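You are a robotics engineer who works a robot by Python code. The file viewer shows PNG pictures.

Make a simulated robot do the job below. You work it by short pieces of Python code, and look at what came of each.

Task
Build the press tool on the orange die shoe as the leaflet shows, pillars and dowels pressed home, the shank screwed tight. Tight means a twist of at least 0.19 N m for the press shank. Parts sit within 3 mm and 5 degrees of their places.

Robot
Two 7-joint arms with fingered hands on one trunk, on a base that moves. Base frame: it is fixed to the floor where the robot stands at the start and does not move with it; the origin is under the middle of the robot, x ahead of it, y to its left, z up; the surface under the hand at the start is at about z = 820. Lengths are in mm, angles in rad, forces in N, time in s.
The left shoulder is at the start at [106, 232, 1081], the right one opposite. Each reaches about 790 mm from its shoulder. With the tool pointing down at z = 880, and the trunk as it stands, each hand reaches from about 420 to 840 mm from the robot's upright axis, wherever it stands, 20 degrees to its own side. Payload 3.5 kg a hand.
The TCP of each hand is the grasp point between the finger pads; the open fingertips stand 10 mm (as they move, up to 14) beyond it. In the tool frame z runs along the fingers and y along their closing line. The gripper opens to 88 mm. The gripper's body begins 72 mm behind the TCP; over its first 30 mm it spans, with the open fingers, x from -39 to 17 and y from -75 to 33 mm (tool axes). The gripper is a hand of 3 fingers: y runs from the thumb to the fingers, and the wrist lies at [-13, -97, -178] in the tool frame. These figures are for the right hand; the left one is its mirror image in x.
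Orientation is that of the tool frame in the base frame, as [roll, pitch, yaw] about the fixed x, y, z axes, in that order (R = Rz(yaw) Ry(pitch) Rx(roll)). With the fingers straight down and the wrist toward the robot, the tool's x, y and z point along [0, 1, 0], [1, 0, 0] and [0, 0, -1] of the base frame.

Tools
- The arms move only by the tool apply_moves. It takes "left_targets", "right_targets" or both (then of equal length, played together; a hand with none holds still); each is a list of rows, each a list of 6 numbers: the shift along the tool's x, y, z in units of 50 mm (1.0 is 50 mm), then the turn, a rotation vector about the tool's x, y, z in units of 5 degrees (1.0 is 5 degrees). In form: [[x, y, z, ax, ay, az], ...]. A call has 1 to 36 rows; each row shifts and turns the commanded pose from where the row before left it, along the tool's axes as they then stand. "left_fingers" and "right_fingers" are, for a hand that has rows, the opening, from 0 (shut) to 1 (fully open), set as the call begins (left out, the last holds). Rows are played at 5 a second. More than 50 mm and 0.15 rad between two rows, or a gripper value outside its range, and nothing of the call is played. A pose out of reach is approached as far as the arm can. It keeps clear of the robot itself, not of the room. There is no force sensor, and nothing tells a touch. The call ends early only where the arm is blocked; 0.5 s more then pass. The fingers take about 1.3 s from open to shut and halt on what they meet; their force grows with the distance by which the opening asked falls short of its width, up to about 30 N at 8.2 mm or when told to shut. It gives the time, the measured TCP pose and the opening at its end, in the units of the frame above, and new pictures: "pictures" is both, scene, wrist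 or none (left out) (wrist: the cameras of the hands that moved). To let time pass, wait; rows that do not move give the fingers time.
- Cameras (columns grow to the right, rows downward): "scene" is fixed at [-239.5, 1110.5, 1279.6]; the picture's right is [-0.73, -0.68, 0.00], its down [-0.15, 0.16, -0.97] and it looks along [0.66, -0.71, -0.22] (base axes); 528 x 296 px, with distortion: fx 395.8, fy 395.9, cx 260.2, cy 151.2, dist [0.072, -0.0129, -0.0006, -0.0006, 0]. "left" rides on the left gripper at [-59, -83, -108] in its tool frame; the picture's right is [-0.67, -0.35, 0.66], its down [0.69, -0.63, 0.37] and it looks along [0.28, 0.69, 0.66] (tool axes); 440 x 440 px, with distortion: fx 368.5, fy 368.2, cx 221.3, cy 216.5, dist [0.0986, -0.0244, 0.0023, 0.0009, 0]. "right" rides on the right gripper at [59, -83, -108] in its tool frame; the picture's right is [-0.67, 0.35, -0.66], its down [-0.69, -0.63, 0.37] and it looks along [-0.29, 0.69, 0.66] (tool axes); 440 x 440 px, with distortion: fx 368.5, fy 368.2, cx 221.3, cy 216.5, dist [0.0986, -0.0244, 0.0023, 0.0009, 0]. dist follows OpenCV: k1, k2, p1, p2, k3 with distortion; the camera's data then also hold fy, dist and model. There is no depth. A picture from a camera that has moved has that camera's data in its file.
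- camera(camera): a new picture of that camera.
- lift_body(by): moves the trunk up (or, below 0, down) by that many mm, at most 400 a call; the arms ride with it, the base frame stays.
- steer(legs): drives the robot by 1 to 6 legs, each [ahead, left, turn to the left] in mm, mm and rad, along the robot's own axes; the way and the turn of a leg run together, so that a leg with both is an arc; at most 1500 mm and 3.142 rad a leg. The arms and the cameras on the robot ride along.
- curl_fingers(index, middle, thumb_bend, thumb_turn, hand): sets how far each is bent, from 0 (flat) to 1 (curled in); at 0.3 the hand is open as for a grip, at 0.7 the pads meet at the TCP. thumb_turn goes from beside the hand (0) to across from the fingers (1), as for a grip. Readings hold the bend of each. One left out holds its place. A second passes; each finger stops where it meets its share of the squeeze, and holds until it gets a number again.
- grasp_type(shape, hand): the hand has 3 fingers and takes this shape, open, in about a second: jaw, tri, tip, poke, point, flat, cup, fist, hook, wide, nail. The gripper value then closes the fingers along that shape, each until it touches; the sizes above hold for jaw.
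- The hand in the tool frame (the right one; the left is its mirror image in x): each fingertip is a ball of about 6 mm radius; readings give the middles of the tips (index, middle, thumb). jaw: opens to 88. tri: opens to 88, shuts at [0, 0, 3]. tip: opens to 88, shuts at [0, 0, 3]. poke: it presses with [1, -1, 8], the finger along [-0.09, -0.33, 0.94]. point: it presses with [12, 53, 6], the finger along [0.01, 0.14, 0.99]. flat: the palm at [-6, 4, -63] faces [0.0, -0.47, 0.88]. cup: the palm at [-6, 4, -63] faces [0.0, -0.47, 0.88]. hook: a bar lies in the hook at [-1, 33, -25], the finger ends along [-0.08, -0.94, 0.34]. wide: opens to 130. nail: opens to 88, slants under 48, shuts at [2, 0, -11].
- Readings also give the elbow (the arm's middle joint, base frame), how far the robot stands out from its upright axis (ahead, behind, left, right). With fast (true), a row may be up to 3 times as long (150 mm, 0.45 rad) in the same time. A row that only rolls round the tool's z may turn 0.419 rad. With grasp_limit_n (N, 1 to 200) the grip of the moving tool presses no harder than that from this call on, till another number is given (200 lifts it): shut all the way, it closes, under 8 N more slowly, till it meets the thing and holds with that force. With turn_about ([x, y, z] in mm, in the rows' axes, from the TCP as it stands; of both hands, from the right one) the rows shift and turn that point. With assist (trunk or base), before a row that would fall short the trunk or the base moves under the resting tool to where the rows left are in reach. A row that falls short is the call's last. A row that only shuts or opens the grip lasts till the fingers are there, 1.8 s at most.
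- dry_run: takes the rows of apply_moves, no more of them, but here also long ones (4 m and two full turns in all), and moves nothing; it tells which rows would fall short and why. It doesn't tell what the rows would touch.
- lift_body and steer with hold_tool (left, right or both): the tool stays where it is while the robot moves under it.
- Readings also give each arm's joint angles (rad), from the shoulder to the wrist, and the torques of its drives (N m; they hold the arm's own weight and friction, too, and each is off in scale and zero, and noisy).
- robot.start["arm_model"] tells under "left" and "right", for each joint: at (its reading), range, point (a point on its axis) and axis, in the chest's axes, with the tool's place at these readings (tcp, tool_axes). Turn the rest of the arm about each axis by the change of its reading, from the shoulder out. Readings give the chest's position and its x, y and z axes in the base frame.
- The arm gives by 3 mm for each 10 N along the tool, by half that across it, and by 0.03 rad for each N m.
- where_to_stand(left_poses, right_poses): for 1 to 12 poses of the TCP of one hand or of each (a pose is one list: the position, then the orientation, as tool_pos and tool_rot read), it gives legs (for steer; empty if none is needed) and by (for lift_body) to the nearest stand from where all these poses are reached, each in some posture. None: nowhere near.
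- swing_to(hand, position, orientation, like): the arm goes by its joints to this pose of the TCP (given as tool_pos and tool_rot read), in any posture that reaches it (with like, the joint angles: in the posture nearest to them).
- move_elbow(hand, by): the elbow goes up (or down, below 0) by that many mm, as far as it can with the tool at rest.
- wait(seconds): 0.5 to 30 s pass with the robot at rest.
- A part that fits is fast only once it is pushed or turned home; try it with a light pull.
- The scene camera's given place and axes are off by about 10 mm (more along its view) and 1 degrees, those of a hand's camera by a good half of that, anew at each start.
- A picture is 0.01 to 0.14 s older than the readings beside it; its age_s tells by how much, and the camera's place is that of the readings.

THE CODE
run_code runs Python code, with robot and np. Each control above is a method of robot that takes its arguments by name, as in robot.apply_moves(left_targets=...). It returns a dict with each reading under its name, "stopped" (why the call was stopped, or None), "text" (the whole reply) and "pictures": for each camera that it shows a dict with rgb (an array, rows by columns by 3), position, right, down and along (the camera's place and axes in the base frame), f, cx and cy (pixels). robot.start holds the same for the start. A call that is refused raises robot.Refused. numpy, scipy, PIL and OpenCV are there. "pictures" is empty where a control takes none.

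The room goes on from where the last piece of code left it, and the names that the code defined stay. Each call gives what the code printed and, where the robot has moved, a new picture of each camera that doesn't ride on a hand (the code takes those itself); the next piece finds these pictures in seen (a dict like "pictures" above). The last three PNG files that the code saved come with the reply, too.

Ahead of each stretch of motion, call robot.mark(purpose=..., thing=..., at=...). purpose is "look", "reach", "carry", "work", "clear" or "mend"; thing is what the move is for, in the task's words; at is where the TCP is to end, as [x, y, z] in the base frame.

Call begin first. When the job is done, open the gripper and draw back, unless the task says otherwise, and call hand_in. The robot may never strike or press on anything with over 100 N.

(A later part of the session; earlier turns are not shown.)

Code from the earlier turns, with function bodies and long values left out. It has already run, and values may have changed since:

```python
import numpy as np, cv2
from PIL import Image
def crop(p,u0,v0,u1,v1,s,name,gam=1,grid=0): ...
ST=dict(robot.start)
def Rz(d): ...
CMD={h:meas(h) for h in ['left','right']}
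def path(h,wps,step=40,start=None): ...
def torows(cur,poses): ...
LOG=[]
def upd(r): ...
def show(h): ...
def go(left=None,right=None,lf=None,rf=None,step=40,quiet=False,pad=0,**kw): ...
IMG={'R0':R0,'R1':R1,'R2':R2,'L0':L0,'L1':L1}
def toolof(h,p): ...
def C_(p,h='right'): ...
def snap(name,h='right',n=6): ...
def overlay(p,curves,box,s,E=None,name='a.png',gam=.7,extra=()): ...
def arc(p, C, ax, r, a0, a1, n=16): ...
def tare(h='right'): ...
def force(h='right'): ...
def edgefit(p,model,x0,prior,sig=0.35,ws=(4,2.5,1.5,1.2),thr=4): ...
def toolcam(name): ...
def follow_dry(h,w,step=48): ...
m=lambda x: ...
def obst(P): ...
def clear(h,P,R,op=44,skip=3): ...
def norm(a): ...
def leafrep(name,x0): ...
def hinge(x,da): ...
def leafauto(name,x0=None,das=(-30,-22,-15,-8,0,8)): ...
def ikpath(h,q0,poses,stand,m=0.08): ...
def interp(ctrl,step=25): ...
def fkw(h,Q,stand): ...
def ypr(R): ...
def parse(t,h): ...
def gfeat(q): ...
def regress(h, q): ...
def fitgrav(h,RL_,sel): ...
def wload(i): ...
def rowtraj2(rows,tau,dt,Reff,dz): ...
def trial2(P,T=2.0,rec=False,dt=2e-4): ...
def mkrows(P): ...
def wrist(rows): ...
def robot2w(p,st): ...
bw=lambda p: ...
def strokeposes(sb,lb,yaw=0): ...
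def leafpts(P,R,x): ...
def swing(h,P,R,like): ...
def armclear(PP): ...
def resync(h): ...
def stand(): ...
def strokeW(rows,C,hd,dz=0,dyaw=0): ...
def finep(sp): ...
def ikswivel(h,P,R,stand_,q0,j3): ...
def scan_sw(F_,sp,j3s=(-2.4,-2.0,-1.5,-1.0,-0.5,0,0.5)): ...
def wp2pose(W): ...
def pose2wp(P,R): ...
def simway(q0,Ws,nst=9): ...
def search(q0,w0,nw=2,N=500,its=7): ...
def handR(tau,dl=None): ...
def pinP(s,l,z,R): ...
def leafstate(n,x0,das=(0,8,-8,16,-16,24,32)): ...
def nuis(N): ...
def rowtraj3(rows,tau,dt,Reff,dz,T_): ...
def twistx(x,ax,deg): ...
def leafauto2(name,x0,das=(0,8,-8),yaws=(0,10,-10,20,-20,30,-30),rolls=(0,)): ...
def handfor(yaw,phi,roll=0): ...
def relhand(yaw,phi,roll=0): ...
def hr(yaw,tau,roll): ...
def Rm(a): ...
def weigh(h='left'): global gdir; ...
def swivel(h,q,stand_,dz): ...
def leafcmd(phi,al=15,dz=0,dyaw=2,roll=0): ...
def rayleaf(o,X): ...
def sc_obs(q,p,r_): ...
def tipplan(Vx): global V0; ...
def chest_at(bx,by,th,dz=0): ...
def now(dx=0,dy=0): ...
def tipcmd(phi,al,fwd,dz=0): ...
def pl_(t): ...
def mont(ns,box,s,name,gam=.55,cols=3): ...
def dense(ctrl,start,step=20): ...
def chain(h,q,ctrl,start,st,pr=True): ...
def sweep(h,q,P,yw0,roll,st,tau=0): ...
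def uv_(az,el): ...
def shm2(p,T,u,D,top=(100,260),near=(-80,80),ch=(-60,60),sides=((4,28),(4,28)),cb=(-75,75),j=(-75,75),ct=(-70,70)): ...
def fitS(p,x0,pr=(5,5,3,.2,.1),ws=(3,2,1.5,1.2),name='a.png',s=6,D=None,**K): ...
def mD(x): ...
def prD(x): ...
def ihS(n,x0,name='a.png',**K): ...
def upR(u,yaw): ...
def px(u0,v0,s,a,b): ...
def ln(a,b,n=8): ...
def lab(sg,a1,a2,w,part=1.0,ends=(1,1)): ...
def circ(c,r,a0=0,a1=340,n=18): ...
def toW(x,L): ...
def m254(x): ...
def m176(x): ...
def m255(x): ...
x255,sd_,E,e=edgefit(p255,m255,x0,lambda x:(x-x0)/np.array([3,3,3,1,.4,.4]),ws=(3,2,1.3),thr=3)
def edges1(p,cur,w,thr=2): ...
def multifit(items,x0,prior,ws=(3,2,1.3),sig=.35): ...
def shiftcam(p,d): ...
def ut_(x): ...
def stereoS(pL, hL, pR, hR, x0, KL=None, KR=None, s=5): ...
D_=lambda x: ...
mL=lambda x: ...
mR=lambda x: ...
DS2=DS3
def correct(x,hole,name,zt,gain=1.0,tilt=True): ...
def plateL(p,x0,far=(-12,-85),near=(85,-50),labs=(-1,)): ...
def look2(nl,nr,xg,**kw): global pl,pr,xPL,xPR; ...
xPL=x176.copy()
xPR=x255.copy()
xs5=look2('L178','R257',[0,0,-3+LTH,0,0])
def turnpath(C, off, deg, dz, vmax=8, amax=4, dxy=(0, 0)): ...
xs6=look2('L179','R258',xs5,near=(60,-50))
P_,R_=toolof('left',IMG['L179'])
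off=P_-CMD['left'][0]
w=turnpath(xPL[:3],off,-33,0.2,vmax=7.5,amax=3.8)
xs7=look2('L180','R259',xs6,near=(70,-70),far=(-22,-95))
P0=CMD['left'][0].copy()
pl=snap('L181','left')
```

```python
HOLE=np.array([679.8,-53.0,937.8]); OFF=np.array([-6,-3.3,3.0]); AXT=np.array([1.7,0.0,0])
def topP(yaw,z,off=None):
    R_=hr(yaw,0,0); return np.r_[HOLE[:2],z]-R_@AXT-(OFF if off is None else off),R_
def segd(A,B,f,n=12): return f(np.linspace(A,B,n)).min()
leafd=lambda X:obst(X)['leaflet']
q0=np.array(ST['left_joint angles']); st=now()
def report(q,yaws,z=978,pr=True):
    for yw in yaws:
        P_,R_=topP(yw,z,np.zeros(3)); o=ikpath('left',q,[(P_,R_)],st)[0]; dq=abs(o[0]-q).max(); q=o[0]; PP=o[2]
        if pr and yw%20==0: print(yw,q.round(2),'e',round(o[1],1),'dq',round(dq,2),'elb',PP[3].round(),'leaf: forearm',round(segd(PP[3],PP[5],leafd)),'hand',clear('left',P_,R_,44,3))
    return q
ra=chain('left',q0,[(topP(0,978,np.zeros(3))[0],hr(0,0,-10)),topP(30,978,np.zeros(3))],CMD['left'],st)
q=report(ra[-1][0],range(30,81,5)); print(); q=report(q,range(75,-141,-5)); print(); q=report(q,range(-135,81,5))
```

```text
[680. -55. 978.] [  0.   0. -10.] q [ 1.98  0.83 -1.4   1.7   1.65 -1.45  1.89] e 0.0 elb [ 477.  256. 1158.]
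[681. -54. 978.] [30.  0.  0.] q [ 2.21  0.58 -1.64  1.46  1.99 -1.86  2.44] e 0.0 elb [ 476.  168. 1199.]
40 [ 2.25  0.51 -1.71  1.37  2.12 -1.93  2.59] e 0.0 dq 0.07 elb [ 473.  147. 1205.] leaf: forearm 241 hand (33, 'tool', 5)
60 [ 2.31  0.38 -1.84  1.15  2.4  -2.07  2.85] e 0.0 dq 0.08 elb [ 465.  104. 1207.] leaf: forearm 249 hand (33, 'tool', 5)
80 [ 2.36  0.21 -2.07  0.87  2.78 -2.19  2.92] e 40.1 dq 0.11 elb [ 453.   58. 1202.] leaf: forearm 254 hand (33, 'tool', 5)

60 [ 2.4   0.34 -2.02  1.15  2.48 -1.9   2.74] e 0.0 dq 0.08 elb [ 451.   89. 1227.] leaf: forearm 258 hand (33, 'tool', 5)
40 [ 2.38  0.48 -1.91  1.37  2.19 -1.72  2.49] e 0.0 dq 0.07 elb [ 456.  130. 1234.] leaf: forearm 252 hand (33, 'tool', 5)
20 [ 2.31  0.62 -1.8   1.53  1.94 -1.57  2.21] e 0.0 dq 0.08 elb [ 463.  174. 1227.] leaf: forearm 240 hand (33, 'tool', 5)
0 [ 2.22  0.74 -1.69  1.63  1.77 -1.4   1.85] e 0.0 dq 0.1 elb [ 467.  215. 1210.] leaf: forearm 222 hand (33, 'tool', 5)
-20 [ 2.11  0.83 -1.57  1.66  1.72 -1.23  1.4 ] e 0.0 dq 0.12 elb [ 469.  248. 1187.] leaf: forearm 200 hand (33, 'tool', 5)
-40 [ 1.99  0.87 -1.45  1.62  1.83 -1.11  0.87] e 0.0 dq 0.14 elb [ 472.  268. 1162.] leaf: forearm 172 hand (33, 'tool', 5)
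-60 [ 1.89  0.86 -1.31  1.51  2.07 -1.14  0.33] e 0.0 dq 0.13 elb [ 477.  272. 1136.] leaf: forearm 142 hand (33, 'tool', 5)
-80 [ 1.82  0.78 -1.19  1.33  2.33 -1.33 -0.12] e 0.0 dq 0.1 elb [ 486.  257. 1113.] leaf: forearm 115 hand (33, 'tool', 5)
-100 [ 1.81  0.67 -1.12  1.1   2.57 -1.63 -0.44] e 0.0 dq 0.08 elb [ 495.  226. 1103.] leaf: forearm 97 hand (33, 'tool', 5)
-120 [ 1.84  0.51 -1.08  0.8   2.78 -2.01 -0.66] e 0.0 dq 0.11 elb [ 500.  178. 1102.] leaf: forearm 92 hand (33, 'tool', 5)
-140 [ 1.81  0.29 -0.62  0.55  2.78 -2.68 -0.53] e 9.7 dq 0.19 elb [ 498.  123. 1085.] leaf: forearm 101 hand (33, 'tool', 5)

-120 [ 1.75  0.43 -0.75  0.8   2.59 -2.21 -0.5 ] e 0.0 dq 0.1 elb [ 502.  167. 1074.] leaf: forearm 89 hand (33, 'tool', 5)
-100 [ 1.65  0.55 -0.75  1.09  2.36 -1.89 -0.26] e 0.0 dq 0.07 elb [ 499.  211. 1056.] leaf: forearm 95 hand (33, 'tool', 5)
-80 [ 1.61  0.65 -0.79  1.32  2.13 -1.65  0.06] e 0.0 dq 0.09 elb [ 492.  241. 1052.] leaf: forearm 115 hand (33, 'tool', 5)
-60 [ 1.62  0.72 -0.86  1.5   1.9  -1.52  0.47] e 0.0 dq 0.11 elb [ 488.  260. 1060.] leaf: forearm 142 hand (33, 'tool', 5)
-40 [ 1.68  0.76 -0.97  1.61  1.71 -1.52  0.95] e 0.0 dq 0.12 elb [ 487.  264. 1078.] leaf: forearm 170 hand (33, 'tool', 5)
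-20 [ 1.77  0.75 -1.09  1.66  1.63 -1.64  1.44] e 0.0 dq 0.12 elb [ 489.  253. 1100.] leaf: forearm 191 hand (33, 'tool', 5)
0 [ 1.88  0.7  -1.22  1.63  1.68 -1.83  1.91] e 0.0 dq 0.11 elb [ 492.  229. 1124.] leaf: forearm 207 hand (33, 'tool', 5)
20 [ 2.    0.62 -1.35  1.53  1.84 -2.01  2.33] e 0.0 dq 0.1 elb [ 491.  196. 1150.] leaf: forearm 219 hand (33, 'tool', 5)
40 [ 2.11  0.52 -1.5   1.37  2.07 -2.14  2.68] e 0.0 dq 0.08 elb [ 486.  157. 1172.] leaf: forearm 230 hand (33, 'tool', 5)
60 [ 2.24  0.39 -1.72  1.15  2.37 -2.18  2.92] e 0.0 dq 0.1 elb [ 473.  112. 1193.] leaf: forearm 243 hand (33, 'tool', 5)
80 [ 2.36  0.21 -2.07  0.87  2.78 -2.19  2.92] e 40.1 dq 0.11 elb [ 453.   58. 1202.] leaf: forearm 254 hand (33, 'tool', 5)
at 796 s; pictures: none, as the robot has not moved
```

```python
def prof(L,vmax,amax):
    n=1
    while True:
        v=np.minimum(np.minimum(amax*np.arange(1,n+1),amax*np.arange(n,0,-1)),vmax)
        if v.sum()>=L: return np.cumsum(v)/v.sum()
        n+=1
y0_,t0_,r0_=ypr(CMD['left'][1]); Pa=CMD['left'][0].copy(); w=[]
for k in prof(98,8.2,4.1):
    kk=min(1,k*1.0); yw=y0_+(60-y0_)*k; Pt,_=topP(yw,978); w.append((Pa+(Pt-Pa)*min(1,k*2),hr(yw,t0_*(1-kk),r0_*(1-kk)),60))
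print(len(w),len(path('left',w)),follow_dry('left',w))
robot.mark(purpose='reach',thing='press shank',at=[680,-53,978])
r=go(left=w,lf=0.5)
pl=snap('L182','left'); Image.fromarray(cv2.resize(pl['rgb'],None,fx=2,fy=2,interpolation=cv2.INTER_CUBIC)).save('c.png')
pr=snap('R261','right'); crop(pr,0,0,190,200,4,'b.png',gam=.6,grid=20)
u0=np.array([0,0,-1.]); P_,R_=toolof('left',IMG['L182']); T0=R_.T@(HOLE+[0,0,6.44+DS2[4]]-P_); print(T0)
def topfit(n,T0,name='a.png',**K):
    p=toolcam(n); KK=dict(cb=(-40,75),ct=None,j=(-10,70),sides=((4,26),(4,12))); KK.update(K)
    m=lambda x: shm2(p,x[:3],-ut_(x),DS2,**KK); x0=np.r_[T0,0,0]
    x,sd_,E,e=edgefit(p,m,x0,lambda x:(x-x0)/np.array([3,3,1.5,.015,.015]),ws=(6,4,2.5,1.5),thr=2)
    print('top in tool',x[:3].round(2),'tilt',np.degrees(x[3:]).round(1),'axis at the tips',(x[:3]+ut_(x)*(3-x[2])).round(2),round(e,2))
    if name: overlay(p,m(x),(160,225,320,370),5,E,name=name,gam=.5)
    return x
xt=topfit('L182',T0)
```

```text
13 24 (24, 'every row is in reach\nleft fingertips at the last pose, as now bent (base frame): [[697.0, -35.0, 975.0], [685.0, -29.0, 975.0], [668.0, -75.0, 976.0]]')
left t 801.3 pos [680.6 -55.  977.6] err [-6.67 -4.45  2.6 ] deg [ 0.13 -0.07 -0.63] w 42.7 q [ 2.29  0.4  -1.78  1.18  2.38 -2.11  2.88]
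["left joints allow a turn about the tool's z of: [3.316, -0.349]"]
L182 tool [679.73 -53.88 978.6 ] err [-7.54 -3.33  3.6 ] [ 0.05  0.06 -0.62] tips [[-5.0, 28.0, 2.9], [7.5, 28.2, 3.0], [0.6, -28.4, 1.3]]
R261 tool [ 596.42 -245.11 1039.32] err [-5.56 -0.54 -0.68] [ 0.09 -0.07 -0.2 ] tips [[4.8, 28.3, 3.0], [-9.1, 28.5, 3.3], [-0.6, -29.4, 1.7]]
[  0.41   0.79 -13.25]
top in tool [  2.22   2.32 -12.61] tilt [-0.3  0.4] axis at the tips [2.14 2.42 3.  ] 0.22
at 801 s; pictures: scene, c.png, b.png, a.png
```

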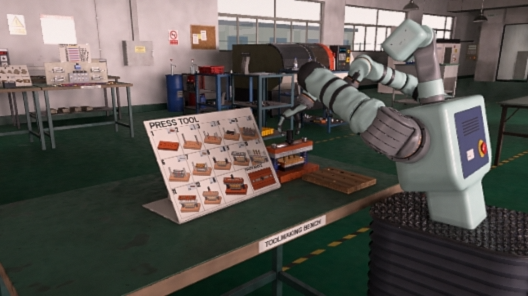

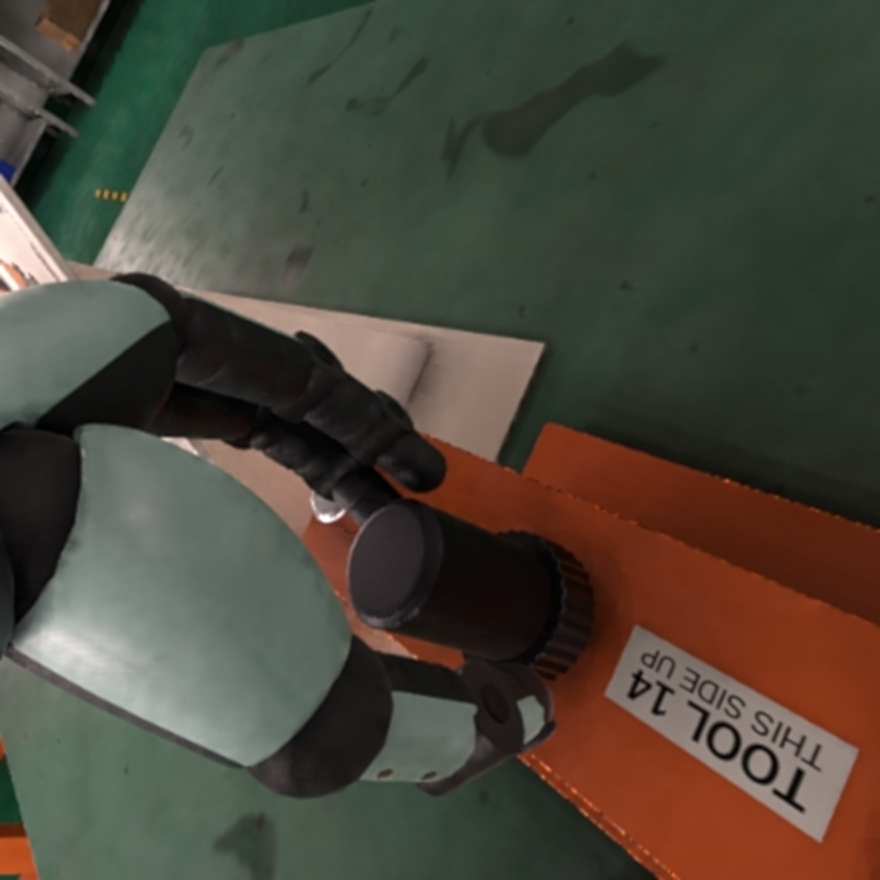

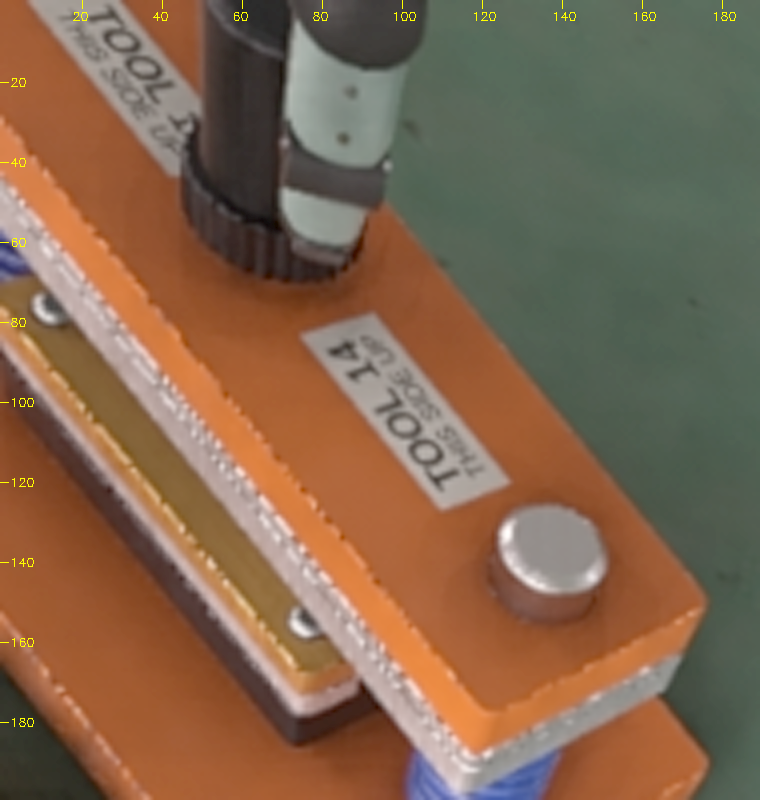

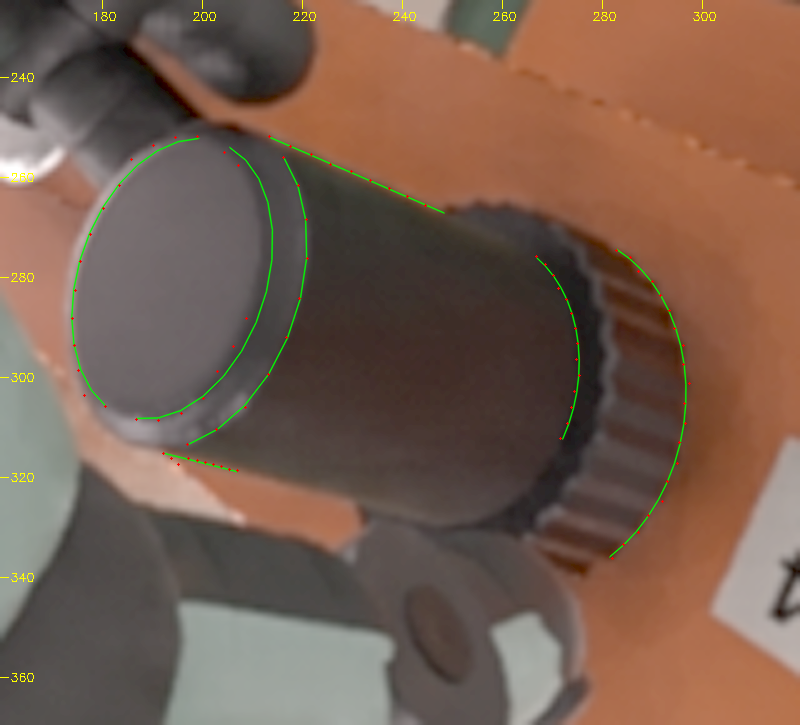

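```python
def gop(poses,lf=None,**kw):
    a={'left_targets':torows(CMD['left'],poses)}
    if lf is not None: a['left_fingers']=lf
    r=upd(robot.apply_moves(**a,**kw)); CMD['left']=(np.array(poses[-1][0]),poses[-1][1]); LOG.append(r['text']); show('left')
    extra=[l for l in r['text'].split('\n') if not any(l.startswith(k) for k in ['t:','left_','right_','trunk travel','robot x','stands out','chest ','left joints allow'])]
    if extra: print(extra)
    return r
CY=[-120,-30,60]; CX=np.array([[686.5,-50.0],[686.5,-49.7],[686.7,-48.0]])
def cP(yaw,z):
    R_=hr(yaw,0,0); c=[np.interp(yaw,CY,CX[:,i]) for i in (0,1)]; return np.r_[c,z]-R_@AXT,R_
def stroke(ya,yb,za,zb,vmax=12,amax=4): return [cP(ya+(yb-ya)*k,za+(zb-za)*k) for k in prof(abs(yb-ya),vmax,amax)]
robot.mark(purpose='work',thing='press shank',at=[680,-53,977])
z=975.0
r=gop([cP(60,z)]); r=gop([cP(60,z)],lf=0,grasp_limit_n=14); print(ST['left_fingertips']); tare('left'); T7=ST['left_joint torques']; print(T7)
try:
    r=gop(stroke(60,-30,z,z-0.8)+[]) if False else gop(stroke(60,-120,z,z-1.3,vmax=11))
except robot.Refused as e: print('refused',e)
print(ST['left_fingertips'],ST['left_joint torques'],weigh())
pl=snap('L183','left'); Image.fromarray(cv2.resize(pl['rgb'],None,fx=2,fy=2,interpolation=cv2.INTER_CUBIC)).save('c.png')
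pr=snap('R262','right'); crop(pr,0,0,190,200,4,'b.png',gam=.6,grid=20)
```

```text
left t 801.7 pos [682.6 -52.8 977. ] err [-5.57 -3.95  2.  ] deg [ 0.   -0.07 -0.63] w 42.7 q [ 2.28  0.4  -1.78  1.18  2.37 -2.11  2.88]
left t 803.6 pos [682.5 -53.3 976.7] err [-5.67 -4.45  1.7 ] deg [ 0.   -0.07 -0.63] w 19.1 q [ 2.28  0.4  -1.78  1.18  2.37 -2.11  2.88]
[[-5.4, 12.8, 2.8], [8.8, 14.1, 2.0], [0.4, -17.1, 1.5]]
[12.48, 6.51, 3.7, -2.79, -0.49, -0.42, -0.04]
left t 807.8 pos [677.2 -52.2 977.4] err [-7.83 -3.05  3.7 ] deg [-0.26 -0.04 -0.71] w 17.9 q [ 1.78  0.48 -0.89  0.81  2.68 -2.12 -0.57]
[[-5.4, 12.8, 2.8], [10.5, 14.3, 2.7], [0.3, -16.1, 1.5]] [15.05, 3.42, 4.15, 1.97, 0.05, 0.95, -0.24] (0.8, 0.3)
L183 tool [676.29 -51.29 977.05] err [-8.74 -2.14  3.35] [-0.24 -0.18 -0.74] tips [[-5.4, 12.8, 2.8], [10.5, 14.3, 2.7], [0.3, -16.1, 1.5]]
R262 tool [ 595.18 -244.74 1038.86] err [-6.8  -0.17 -1.14] [ 0.09 -0.1  -0.22] tips [[4.8, 28.3, 3.0], [-9.1, 28.5, 3.3], [-0.6, -29.4, 1.7]]
at 808 s; pictures: scene, c.png, b.png
```

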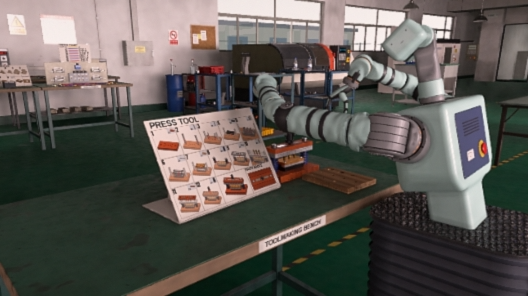

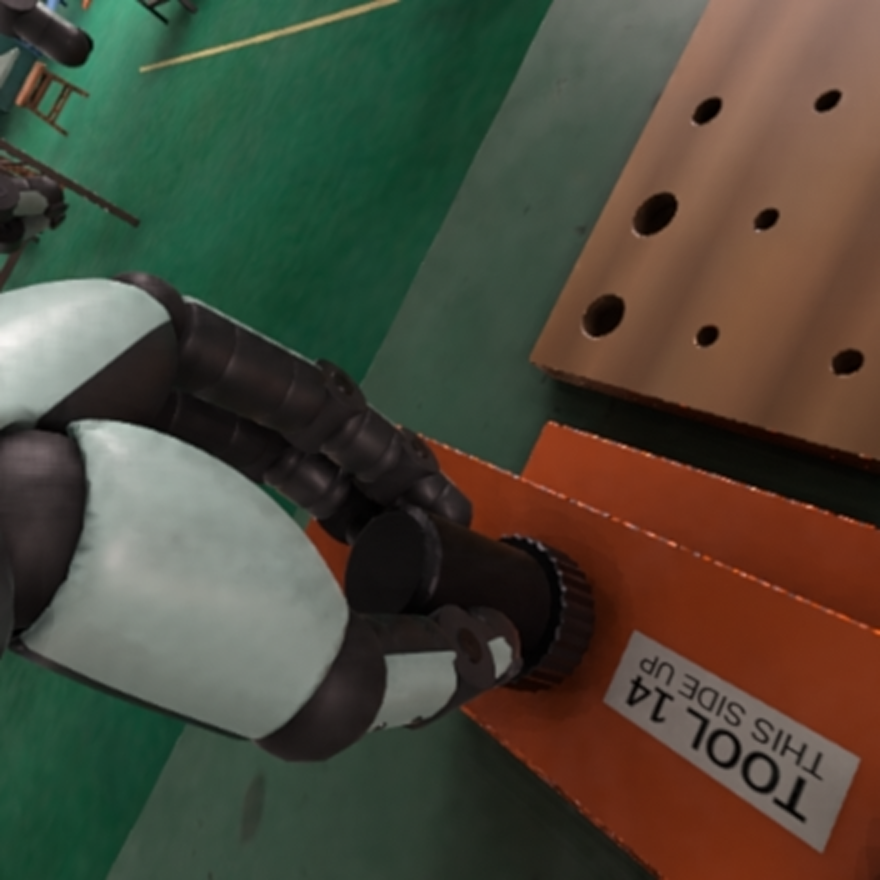

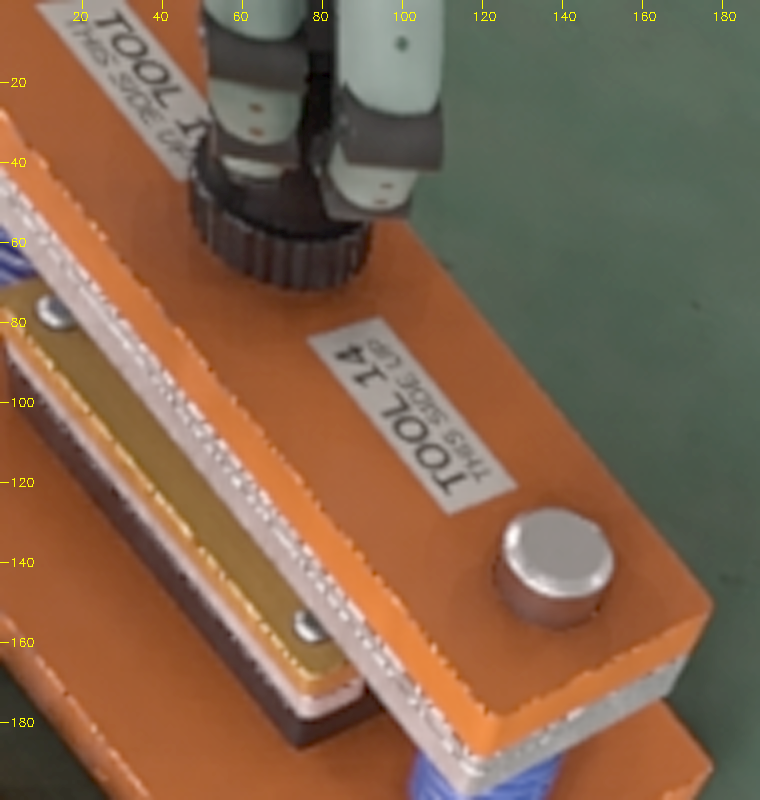

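```python
def gap(n,g0,name=None,cb=(-85,85)):
    p=C_(IMG[n],'right'); x0=np.r_[xPR[:4],0,0]
    xp,sd_,E,e=edgefit(p,lambda x:m255(x)[:-1],x0,lambda x:(x-x0)/np.array([2,2,.3,1,.05,.05]),ws=(3,2,1.3),thr=3)
    m=lambda x:[arc(p,xp[:3]+[0.2+x[1],x[2],x[0]+0.4],np.array([0,0,1.]),DS2[3]-0.2,*cb,30)]
    x,sd_,E2,e2=edgefit(p,m,np.array([g0,0,0.]),lambda x:np.r_[(x[0]-g0)/3,x[1:]/0.02],ws=(3,2,1.3),thr=2)
    print(n,'gap',x[0].round(2),'res',round(e2,2),'plate',xp[:4].round(2))
    if name: overlay(p,m(x),(20,10,130,110),7,E2,name=name,gam=.5)
    return x[0]
for n in ['R257','R258','R259','R260']: gap(n,6.6)
gap('R261',6.5,cb=(-85,-10)); g=gap('R262',5.6,'a.png')
xt=topfit('L183',[1.7,0,-13],name='b.png',cb=(-40,60),j=(10,70),sides=((4,26),None))
```

```text
R257 gap 6.75 res 0.15 plate [680.82 -52.17 938.07  -4.11]
R258 gap 6.68 res 0.11 plate [680.8  -52.1  938.01  -4.07]
R259 gap 6.49 res 0.13 plate [680.79 -52.04 937.94  -3.94]
R260 gap 6.49 res 0.1 plate [680.86 -51.97 937.9   -3.95]
R261 gap 6.51 res 0.12 plate [680.84 -51.94 937.89  -4.01]
R262 gap 5.69 res 0.1 plate [680.16 -53.02 937.65  -4.1 ]
top in tool [  2.19   0.27 -14.43] tilt [-0.1  0.2] axis at the tips [2.15 0.34 3.  ] 0.28
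at 808 s; pictures: a.png, b.png
```

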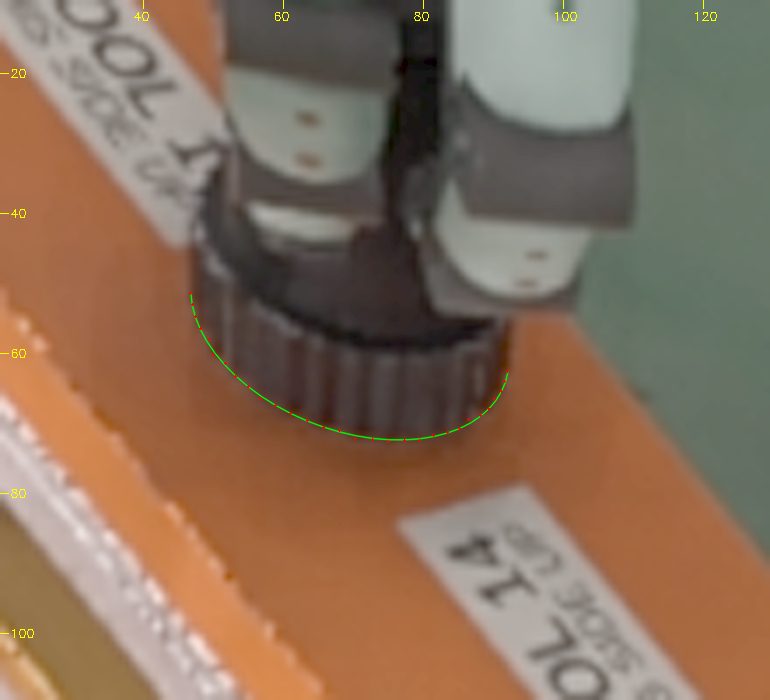

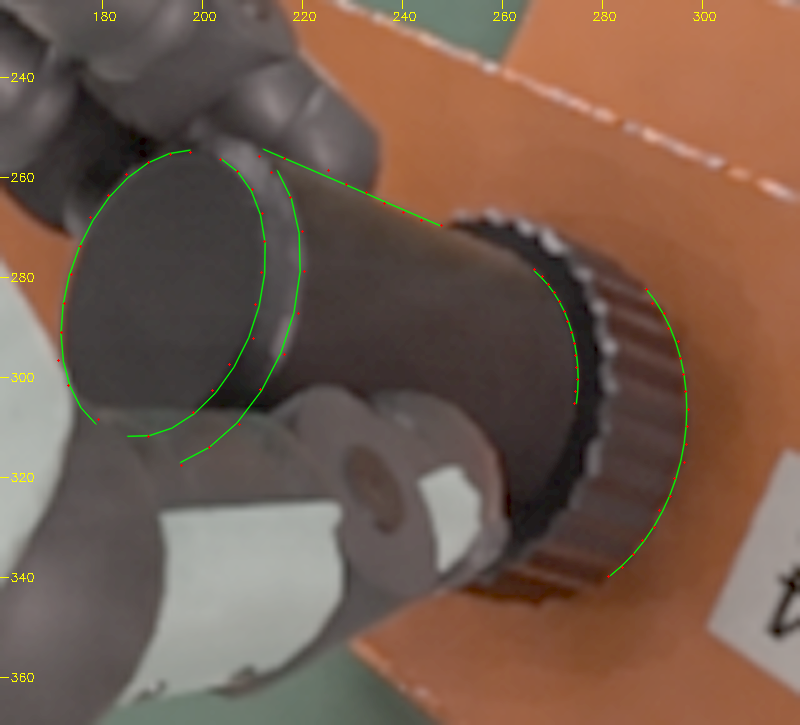

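```python
NR=[263]; NL=[184]
def cycle(z,ya=60,yb=-120,lim=14,op=0.45,vt=14,look=True,g0=None,dz=-1.0):
    y0=ypr(CMD['left'][1])[0]; z0=CMD['left'][0][2]
    robot.mark(purpose='reach',thing='press shank',at=[680,-53,round(z+3,1)])
    gop([CMD['left']]+stroke(y0,ya,z0,z,vmax=20,amax=5),lf=op); wo=ST['left_gripper_width']
    robot.mark(purpose='work',thing='press shank',at=[680,-53,round(z+3+dz,1)])
    gop([CMD['left']]+stroke(ya,yb,z,z+dz,vmax=vt,amax=4),lf=0,grasp_limit_n=lim)
    print('tips',ST['left_fingertips'],'tau',ST['left_joint torques'],weigh())
    if look:
        n='R%d'%NR[0]; NR[0]+=1; shotp=snap(n,'right'); return gap(n,g0,'a.png')
g=cycle(974.2,g0=g-0.85)
```

```text
left t 811.9 pos [682.3 -51.8 976.3] err [-5.87 -2.95  2.1 ] deg [ 0.   -0.07 -0.34] w 38.9 q [ 2.28  0.41 -1.78  1.19  2.38 -2.12  2.89]
left t 816.8 pos [678.1 -51.6 977. ] err [-6.93 -2.45  3.8 ] deg [-0.26  0.08 -0.54] w 15.4 q [ 1.77  0.48 -0.87  0.82  2.67 -2.13 -0.56]
tips [[-5.0, 12.5, 5.1], [10.1, 13.0, 2.6], [-1.7, -16.8, 1.4]] tau [15.2, 4.29, 3.35, 1.63, -0.08, 0.39, -0.1] (-1.0, 0.3)
R263 tool [ 595.96 -245.61 1038.06] err [-6.02 -1.03 -1.94] [ 0.02 -0.09 -0.23] tips [[4.8, 28.3, 3.0], [-9.1, 28.5, 3.3], [-0.6, -29.4, 1.7]]
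R263 gap 4.64 res 0.17 plate [680.19 -53.36 937.35  -4.11]
at 817 s; pictures: scene, a.png
```

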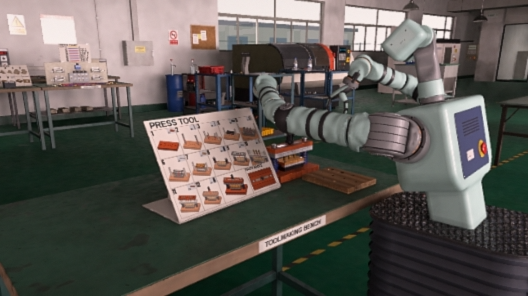

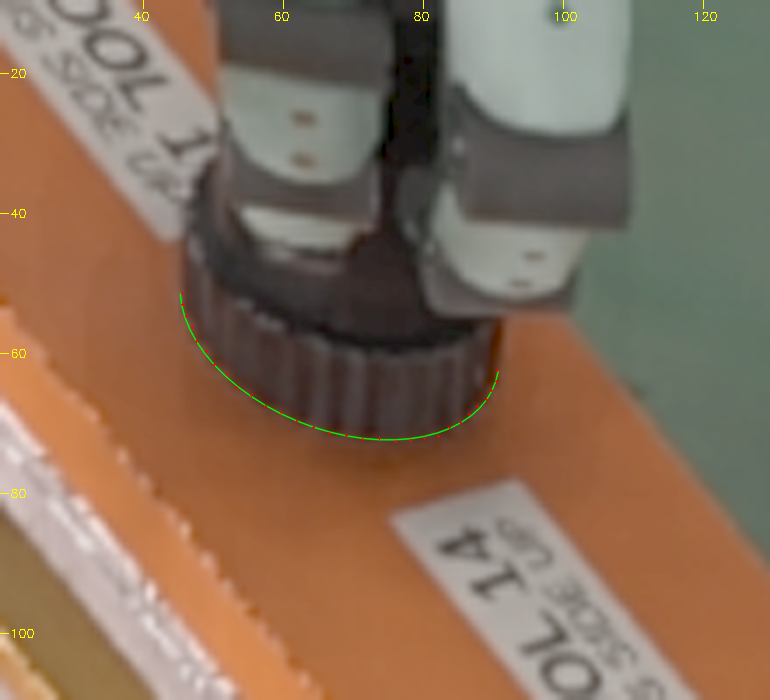

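```python
z=973.4
for i in range(3):
    g2=cycle(z,g0=g-0.88); adv=g-g2; g=g2; z-=0.88
    print('advance',round(adv,2))
    if not 0.5<adv<1.3: break
```

```text
left t 820.8 pos [681.1 -51.3 975.4] err [-7.07 -2.45  2.  ] deg [ 0.06  0.17 -0.23] w 39.1 q [ 2.27  0.4  -1.78  1.19  2.38 -2.12  2.89]
left t 825.6 pos [677.5 -51.8 974.8] err [-7.53 -2.65  2.4 ] deg [-0.36  0.01 -0.65] w 18.7 q [ 1.77  0.48 -0.89  0.83  2.68 -2.11 -0.57]
tips [[-4.5, 13.7, 2.4], [8.9, 14.2, 3.3], [0.6, -17.1, 2.5]] tau [15.05, 2.71, 3.88, 2.41, 0.62, 0.62, -0.06] (1.1, 0.3)
R264 tool [ 596.31 -245.54 1037.94] err [-5.67 -0.96 -2.06] [ 0.01 -0.07 -0.24] tips [[4.8, 28.3, 3.0], [-9.1, 28.5, 3.3], [-0.6, -29.4, 1.7]]
R264 gap 3.8 res 0.14 plate [680.01 -53.47 937.52  -4.08]
advance 0.84
left t 829.6 pos [681.  -53.1 975. ] err [-7.17 -4.25  2.48] deg [-0.43 -0.21 -0.34] w 39.7 q [ 2.28  0.41 -1.77  1.2   2.37 -2.11  2.9 ]
left t 834.2 pos [678.9 -51.5 973.6] err [-6.13 -2.35  2.08] deg [-0.53 -0.16 -0.71] w 19.0 q [ 1.77  0.48 -0.88  0.83  2.67 -2.12 -0.56]
tips [[-5.2, 13.3, 2.7], [9.0, 14.4, 2.9], [0.0, -16.2, 2.1]] tau [15.5, 3.15, 3.96, 2.74, 0.71, 0.56, -0.01] (1.9, 0.3)
R265 tool [ 596.31 -245.47 1037.94] err [-5.67 -0.89 -2.06] [ 0.   -0.07 -0.24] tips [[4.8, 28.3, 3.0], [-9.1, 28.5, 3.3], [-0.6, -29.4, 1.7]]
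R265 gap 2.85 res 0.19 plate [679.96 -53.57 937.57  -4.15]
advance 0.95
left t 838.3 pos [679.8 -50.8 973.4] err [-8.37 -1.95  1.76] deg [-0.11 -0.   -0.23] w 39.7 q [ 2.28  0.41 -1.78  1.2   2.38 -2.11  2.9 ]
left t 842.9 pos [678.  -52.5 972.9] err [-7.03 -3.35  2.26] deg [-0.11 -0.   -0.88] w 15.6 q [ 1.76  0.48 -0.88  0.84  2.66 -2.11 -0.57]
tips [[-3.3, 14.4, 3.9], [10.1, 12.9, 3.5], [-0.1, -16.9, 3.2]] tau [15.04, 4.28, 3.41, 2.27, 0.45, 0.15, 0.01] (-0.1, 0.3)
R266 tool [ 596.53 -245.27 1038.54] err [-5.45 -0.7  -1.46] [ 0.07 -0.08 -0.3 ] tips [[4.8, 28.3, 3.0], [-9.1, 28.5, 3.3], [-0.6, -29.4, 1.7]]
R266 gap 2.19 res 0.14 plate [680.12 -52.44 937.66  -3.96]
advance 0.66
at 843 s; pictures: scene, a.png
```

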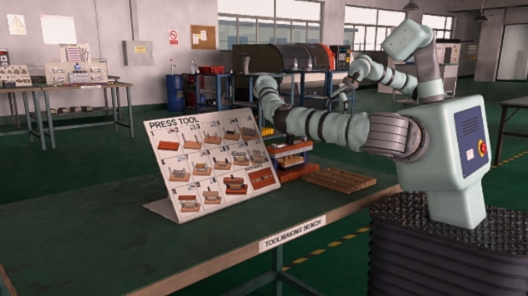

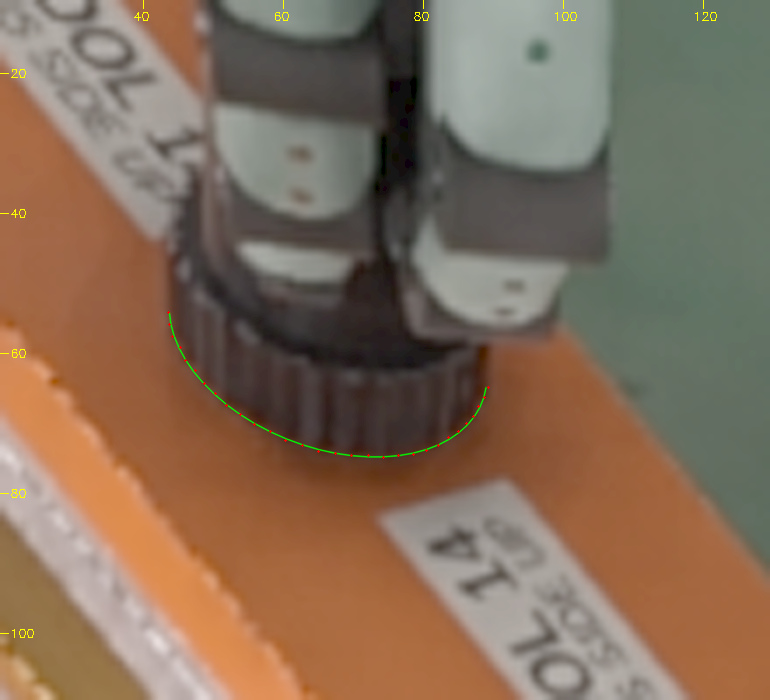

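```python
print(z)
g2=cycle(z,g0=g-0.9); print(g-g2); g=g2; z-=0.88
pl=snap('L184','left'); xt=topfit('L184',[1.7,0,-14],name='b.png',cb=(-40,60),j=(10,70),sides=((4,26),None))
for i in range(3):
    rr=robot.camera(camera='left'); print([k for k in rr if 'torq' in k], rr.get('left_joint torques'))
```

```text
970.76
left t 847.0 pos [680.9 -52.9 973.4] err [-7.27 -4.05  2.64] deg [-0.28 -0.3  -0.57] w 37.6 q [ 2.27  0.41 -1.77  1.21  2.36 -2.11  2.9 ]
left t 851.5 pos [676.4 -53.1 970. ] err [-8.63 -3.95  0.24] deg [-0.71 -0.25 -0.48] w 17.9 q [ 1.76  0.5  -0.89  0.86  2.66 -2.08 -0.58]
tips [[-5.2, 12.8, 3.3], [9.0, 12.3, 2.9], [-1.2, -17.3, 2.4]] tau [13.28, 1.5, 3.58, 2.66, 0.91, 0.17, -0.01] (-0.8, 0.3)
R267 tool [ 596.34 -244.79 1038.65] err [-5.65 -0.21 -1.35] [ 0.06 -0.08 -0.29] tips [[4.8, 28.3, 3.0], [-9.1, 28.5, 3.3], [-0.6, -29.4, 1.7]]
R267 gap 1.33 res 0.15 plate [679.6  -52.44 937.9   -3.95]
0.8572451900139044
L184 tool [676.3  -53.61 971.1 ] err [-8.73 -4.46  1.34] [-0.8  -0.38 -0.48] tips [[-5.2, 12.8, 3.3], [9.0, 12.3, 2.9], [-1.2, -17.3, 2.4]]
top in tool [  1.48  -0.22 -15.7 ] tilt [-0.3  0.1] axis at the tips [ 1.37 -0.2   3.  ] 0.27
[] None
[] None
[] None
at 851 s; pictures: scene, a.png, b.png
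```

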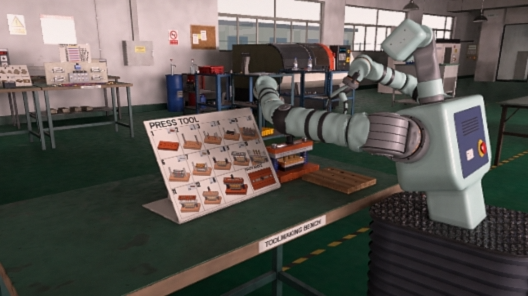

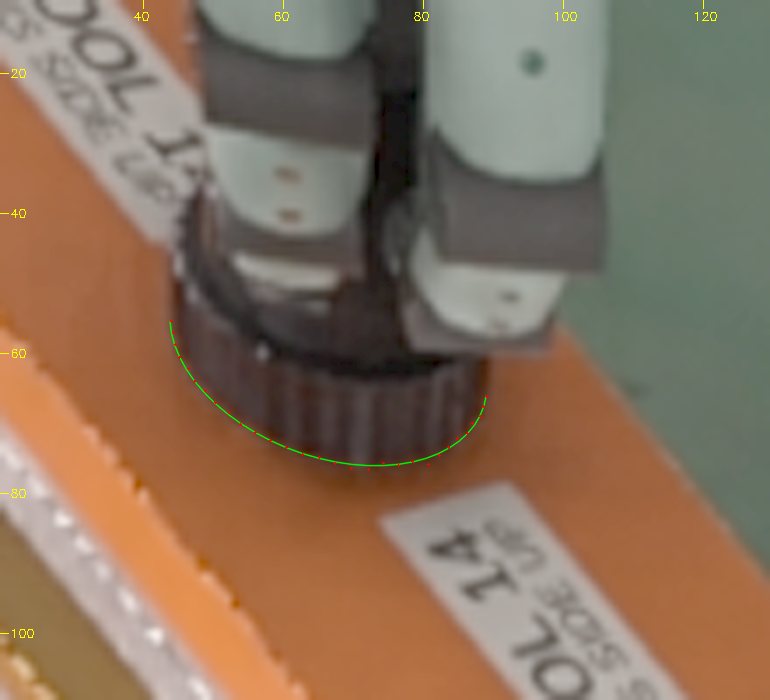

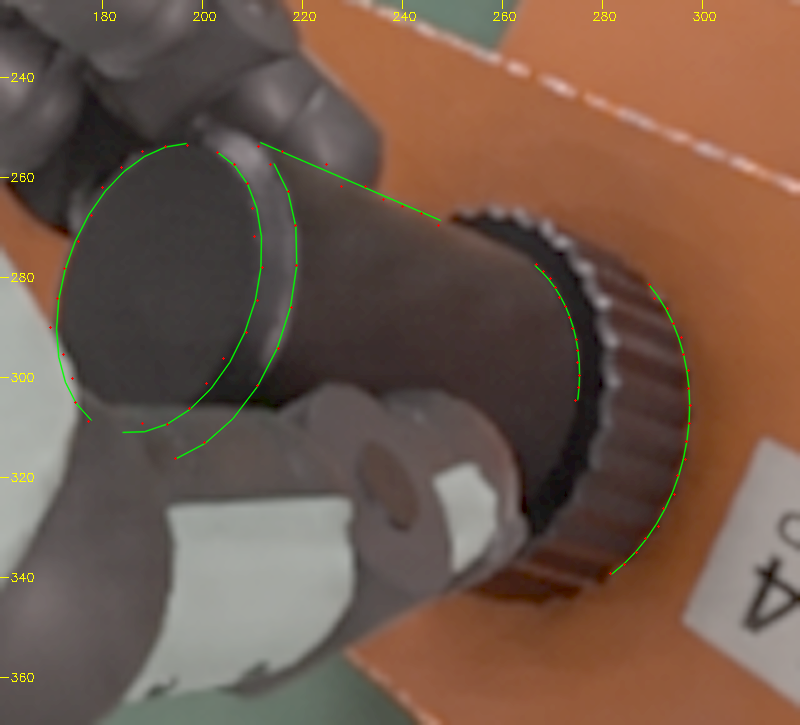

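```python
g2=cycle(z,g0=g-0.88,lim=18); print(g-g2); g=g2; z-=0.88
pl=snap('L185','left'); xt=topfit('L185',[1.7,0,-15],name='b.png',cb=(-40,60),j=(10,70),sides=((4,26),None))
```

```text
left t 855.7 pos [679.  -51.2 972.5] err [-9.17 -2.35  2.62] deg [-0.19 -0.29 -0.4 ] w 38.3 q [ 2.28  0.41 -1.79  1.22  2.36 -2.09  2.9 ]
left t 860.2 pos [677.9 -52.5 969.4] err [-7.13 -3.35  0.52] deg [-0.5  -0.57 -0.71] w 16.0 q [ 1.76  0.5  -0.91  0.87  2.66 -2.07 -0.59]
tips [[-5.7, 13.2, 3.7], [9.7, 12.4, 2.8], [0.4, -16.0, 2.0]] tau [13.8, 3.43, 3.03, 2.84, 0.71, -0.35, 0.19] (-1.8, 0.3)
R268 tool [ 596.6  -245.36 1038.43] err [-5.38 -0.78 -1.57] [ 0.08 -0.07 -0.31] tips [[4.8, 28.3, 3.0], [-9.1, 28.5, 3.3], [-0.6, -29.4, 1.7]]
R268 gap 0.44 res 0.13 plate [679.77 -52.57 937.78  -3.96]
0.8887271799486068
L185 tool [677.47 -52.95 970.58] err [-7.55 -3.8   1.7 ] [-0.48 -0.72 -0.69] tips [[-5.7, 13.2, 3.7], [9.7, 12.4, 2.8], [0.4, -16.0, 2.0]]
top in tool [ -0.02  -0.12 -16.54] tilt [-0.3  0.3] axis at the tips [-0.1  -0.02  3.  ] 0.29
at 860 s; pictures: scene, a.png, b.png
```

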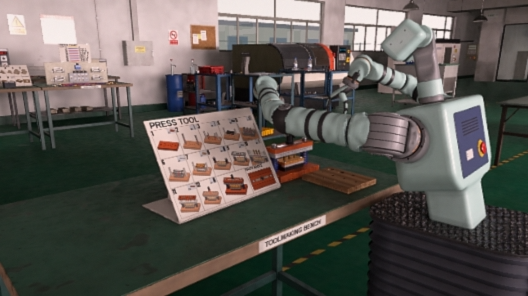

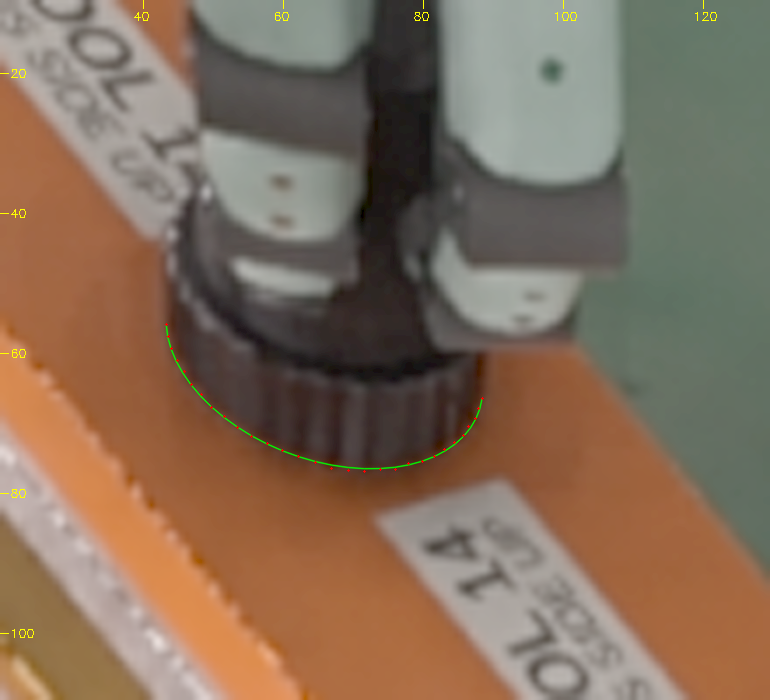

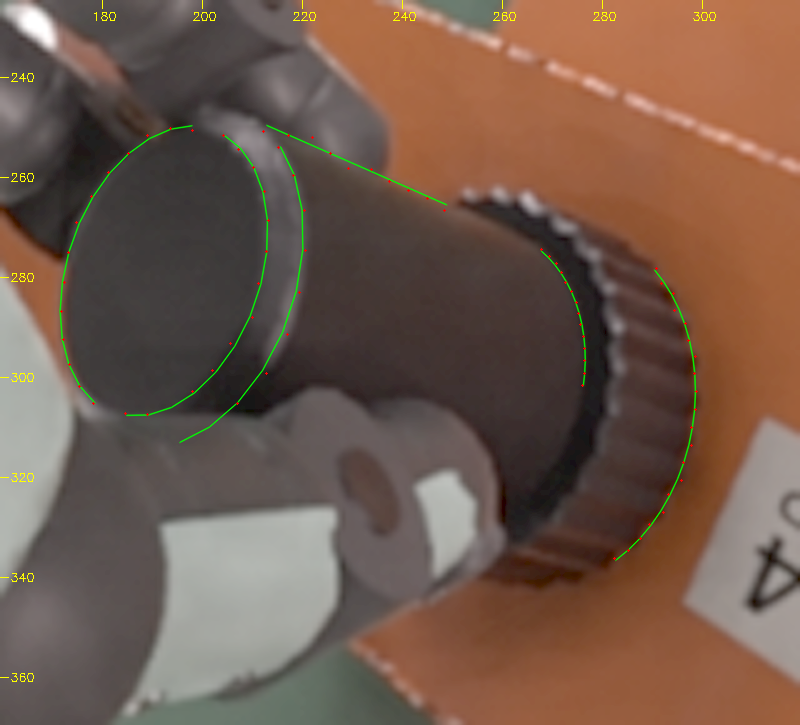

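```python
robot.mark(purpose='reach',thing='press shank',at=[680,-53,950])
z0=CMD['left'][0][2]; ks=prof(180,20,5)
ps=[cP(-120+180*k,z0+(948.0-z0)*np.clip((k-0.15)/0.85,0,1)) for k in ks]
r=gop([CMD['left']]+ps,lf=0.56)
pl=snap('L186','left'); Image.fromarray(cv2.resize(pl['rgb'],None,fx=2,fy=2,interpolation=cv2.INTER_CUBIC)).save('c.png')
pr=snap('R269','right'); crop(pr,0,0,150,150,5,'b.png',gam=.6,grid=20)
xPL,m,E=plateL(pl,np.r_[679.5,-53,937.8,-3.8,0,0],far=(-10,-80),near=(-5,-45))
P_,R_=toolof('left',IMG['L186']); print('hole in tool',R_.T@(xPL[:3]-P_)); overlay(pl,m(xPL),(140,180,440,440),3,E,name='a.png',gam=.6)
```

```text
Traceback (most recent call last):
  File "code583", line 4, in <module>
    r=gop([CMD['left']]+ps,lf=0.56)
  File "code577", line 4, in gop
    r=upd(robot.apply_moves(**a,**kw)); CMD['left']=(np.array(poses[-1][0]),poses[-1][1]); LOG.append(r['text']); show('left')
          ~~~~~~~~~~~~~~~~~^^^^^^^^^^
Refused: row 5 steps farther than a row can; nothing moved
at 860 s; pictures: scene
```

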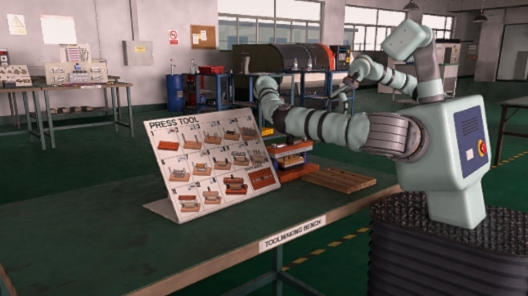

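```python
an=np.cumsum([5,10,15,20,20,20,20,20,15,10,8,7,5,3,2]); dzs=np.cumsum([0]*10+[3,5,6,5,2])/21
ps=[cP(-120+a,z0+(948.0-z0)*k) for a,k in zip(an,dzs)]
r=gop([CMD['left']]+ps,lf=0.56)
pl=snap('L186','left'); Image.fromarray(cv2.resize(pl['rgb'],None,fx=2,fy=2,interpolation=cv2.INTER_CUBIC)).save('c.png')
pr=snap('R269','right'); crop(pr,0,0,150,150,5,'b.png',gam=.6,grid=20)
xPL,m,E=plateL(pl,np.r_[679.5,-53,937.8,-3.8,0,0],far=(-10,-80),near=(-5,-45))
P_,R_=toolof('left',IMG['L186']); print('hole in tool',R_.T@(xPL[:3]-P_)); overlay(pl,m(xPL),(140,180,440,440),3,E,name='a.png',gam=.6)
```

```text
left t 865.0 pos [679.  -51.8 950.7] err [-9.17 -2.95  2.7 ] deg [-0.13  0.07 -0.52] w 47.9 q [ 2.24  0.4  -1.79  1.22  2.33 -2.06  2.91]
L186 tool [677.54 -51.31 948.54] err [-10.63  -2.46   0.54] [-0.17  0.19 -0.48] tips [[-5.6, 29.3, 3.6], [10.9, 30.1, 2.8], [0.9, -30.9, 2.7]]
R269 tool [ 596.83 -246.97 1037.88] err [-5.16 -2.4  -2.12] [ 0.06 -0.11 -0.19] tips [[4.8, 28.3, 3.0], [-9.1, 28.5, 3.3], [-0.6, -29.4, 1.7]]
plate [678.53 -51.88 936.48  -3.43  -0.45   0.05] 0.17 62
hole in tool [-1.16  0.06 12.05]
at 865 s; pictures: scene, c.png, b.png, a.png
```

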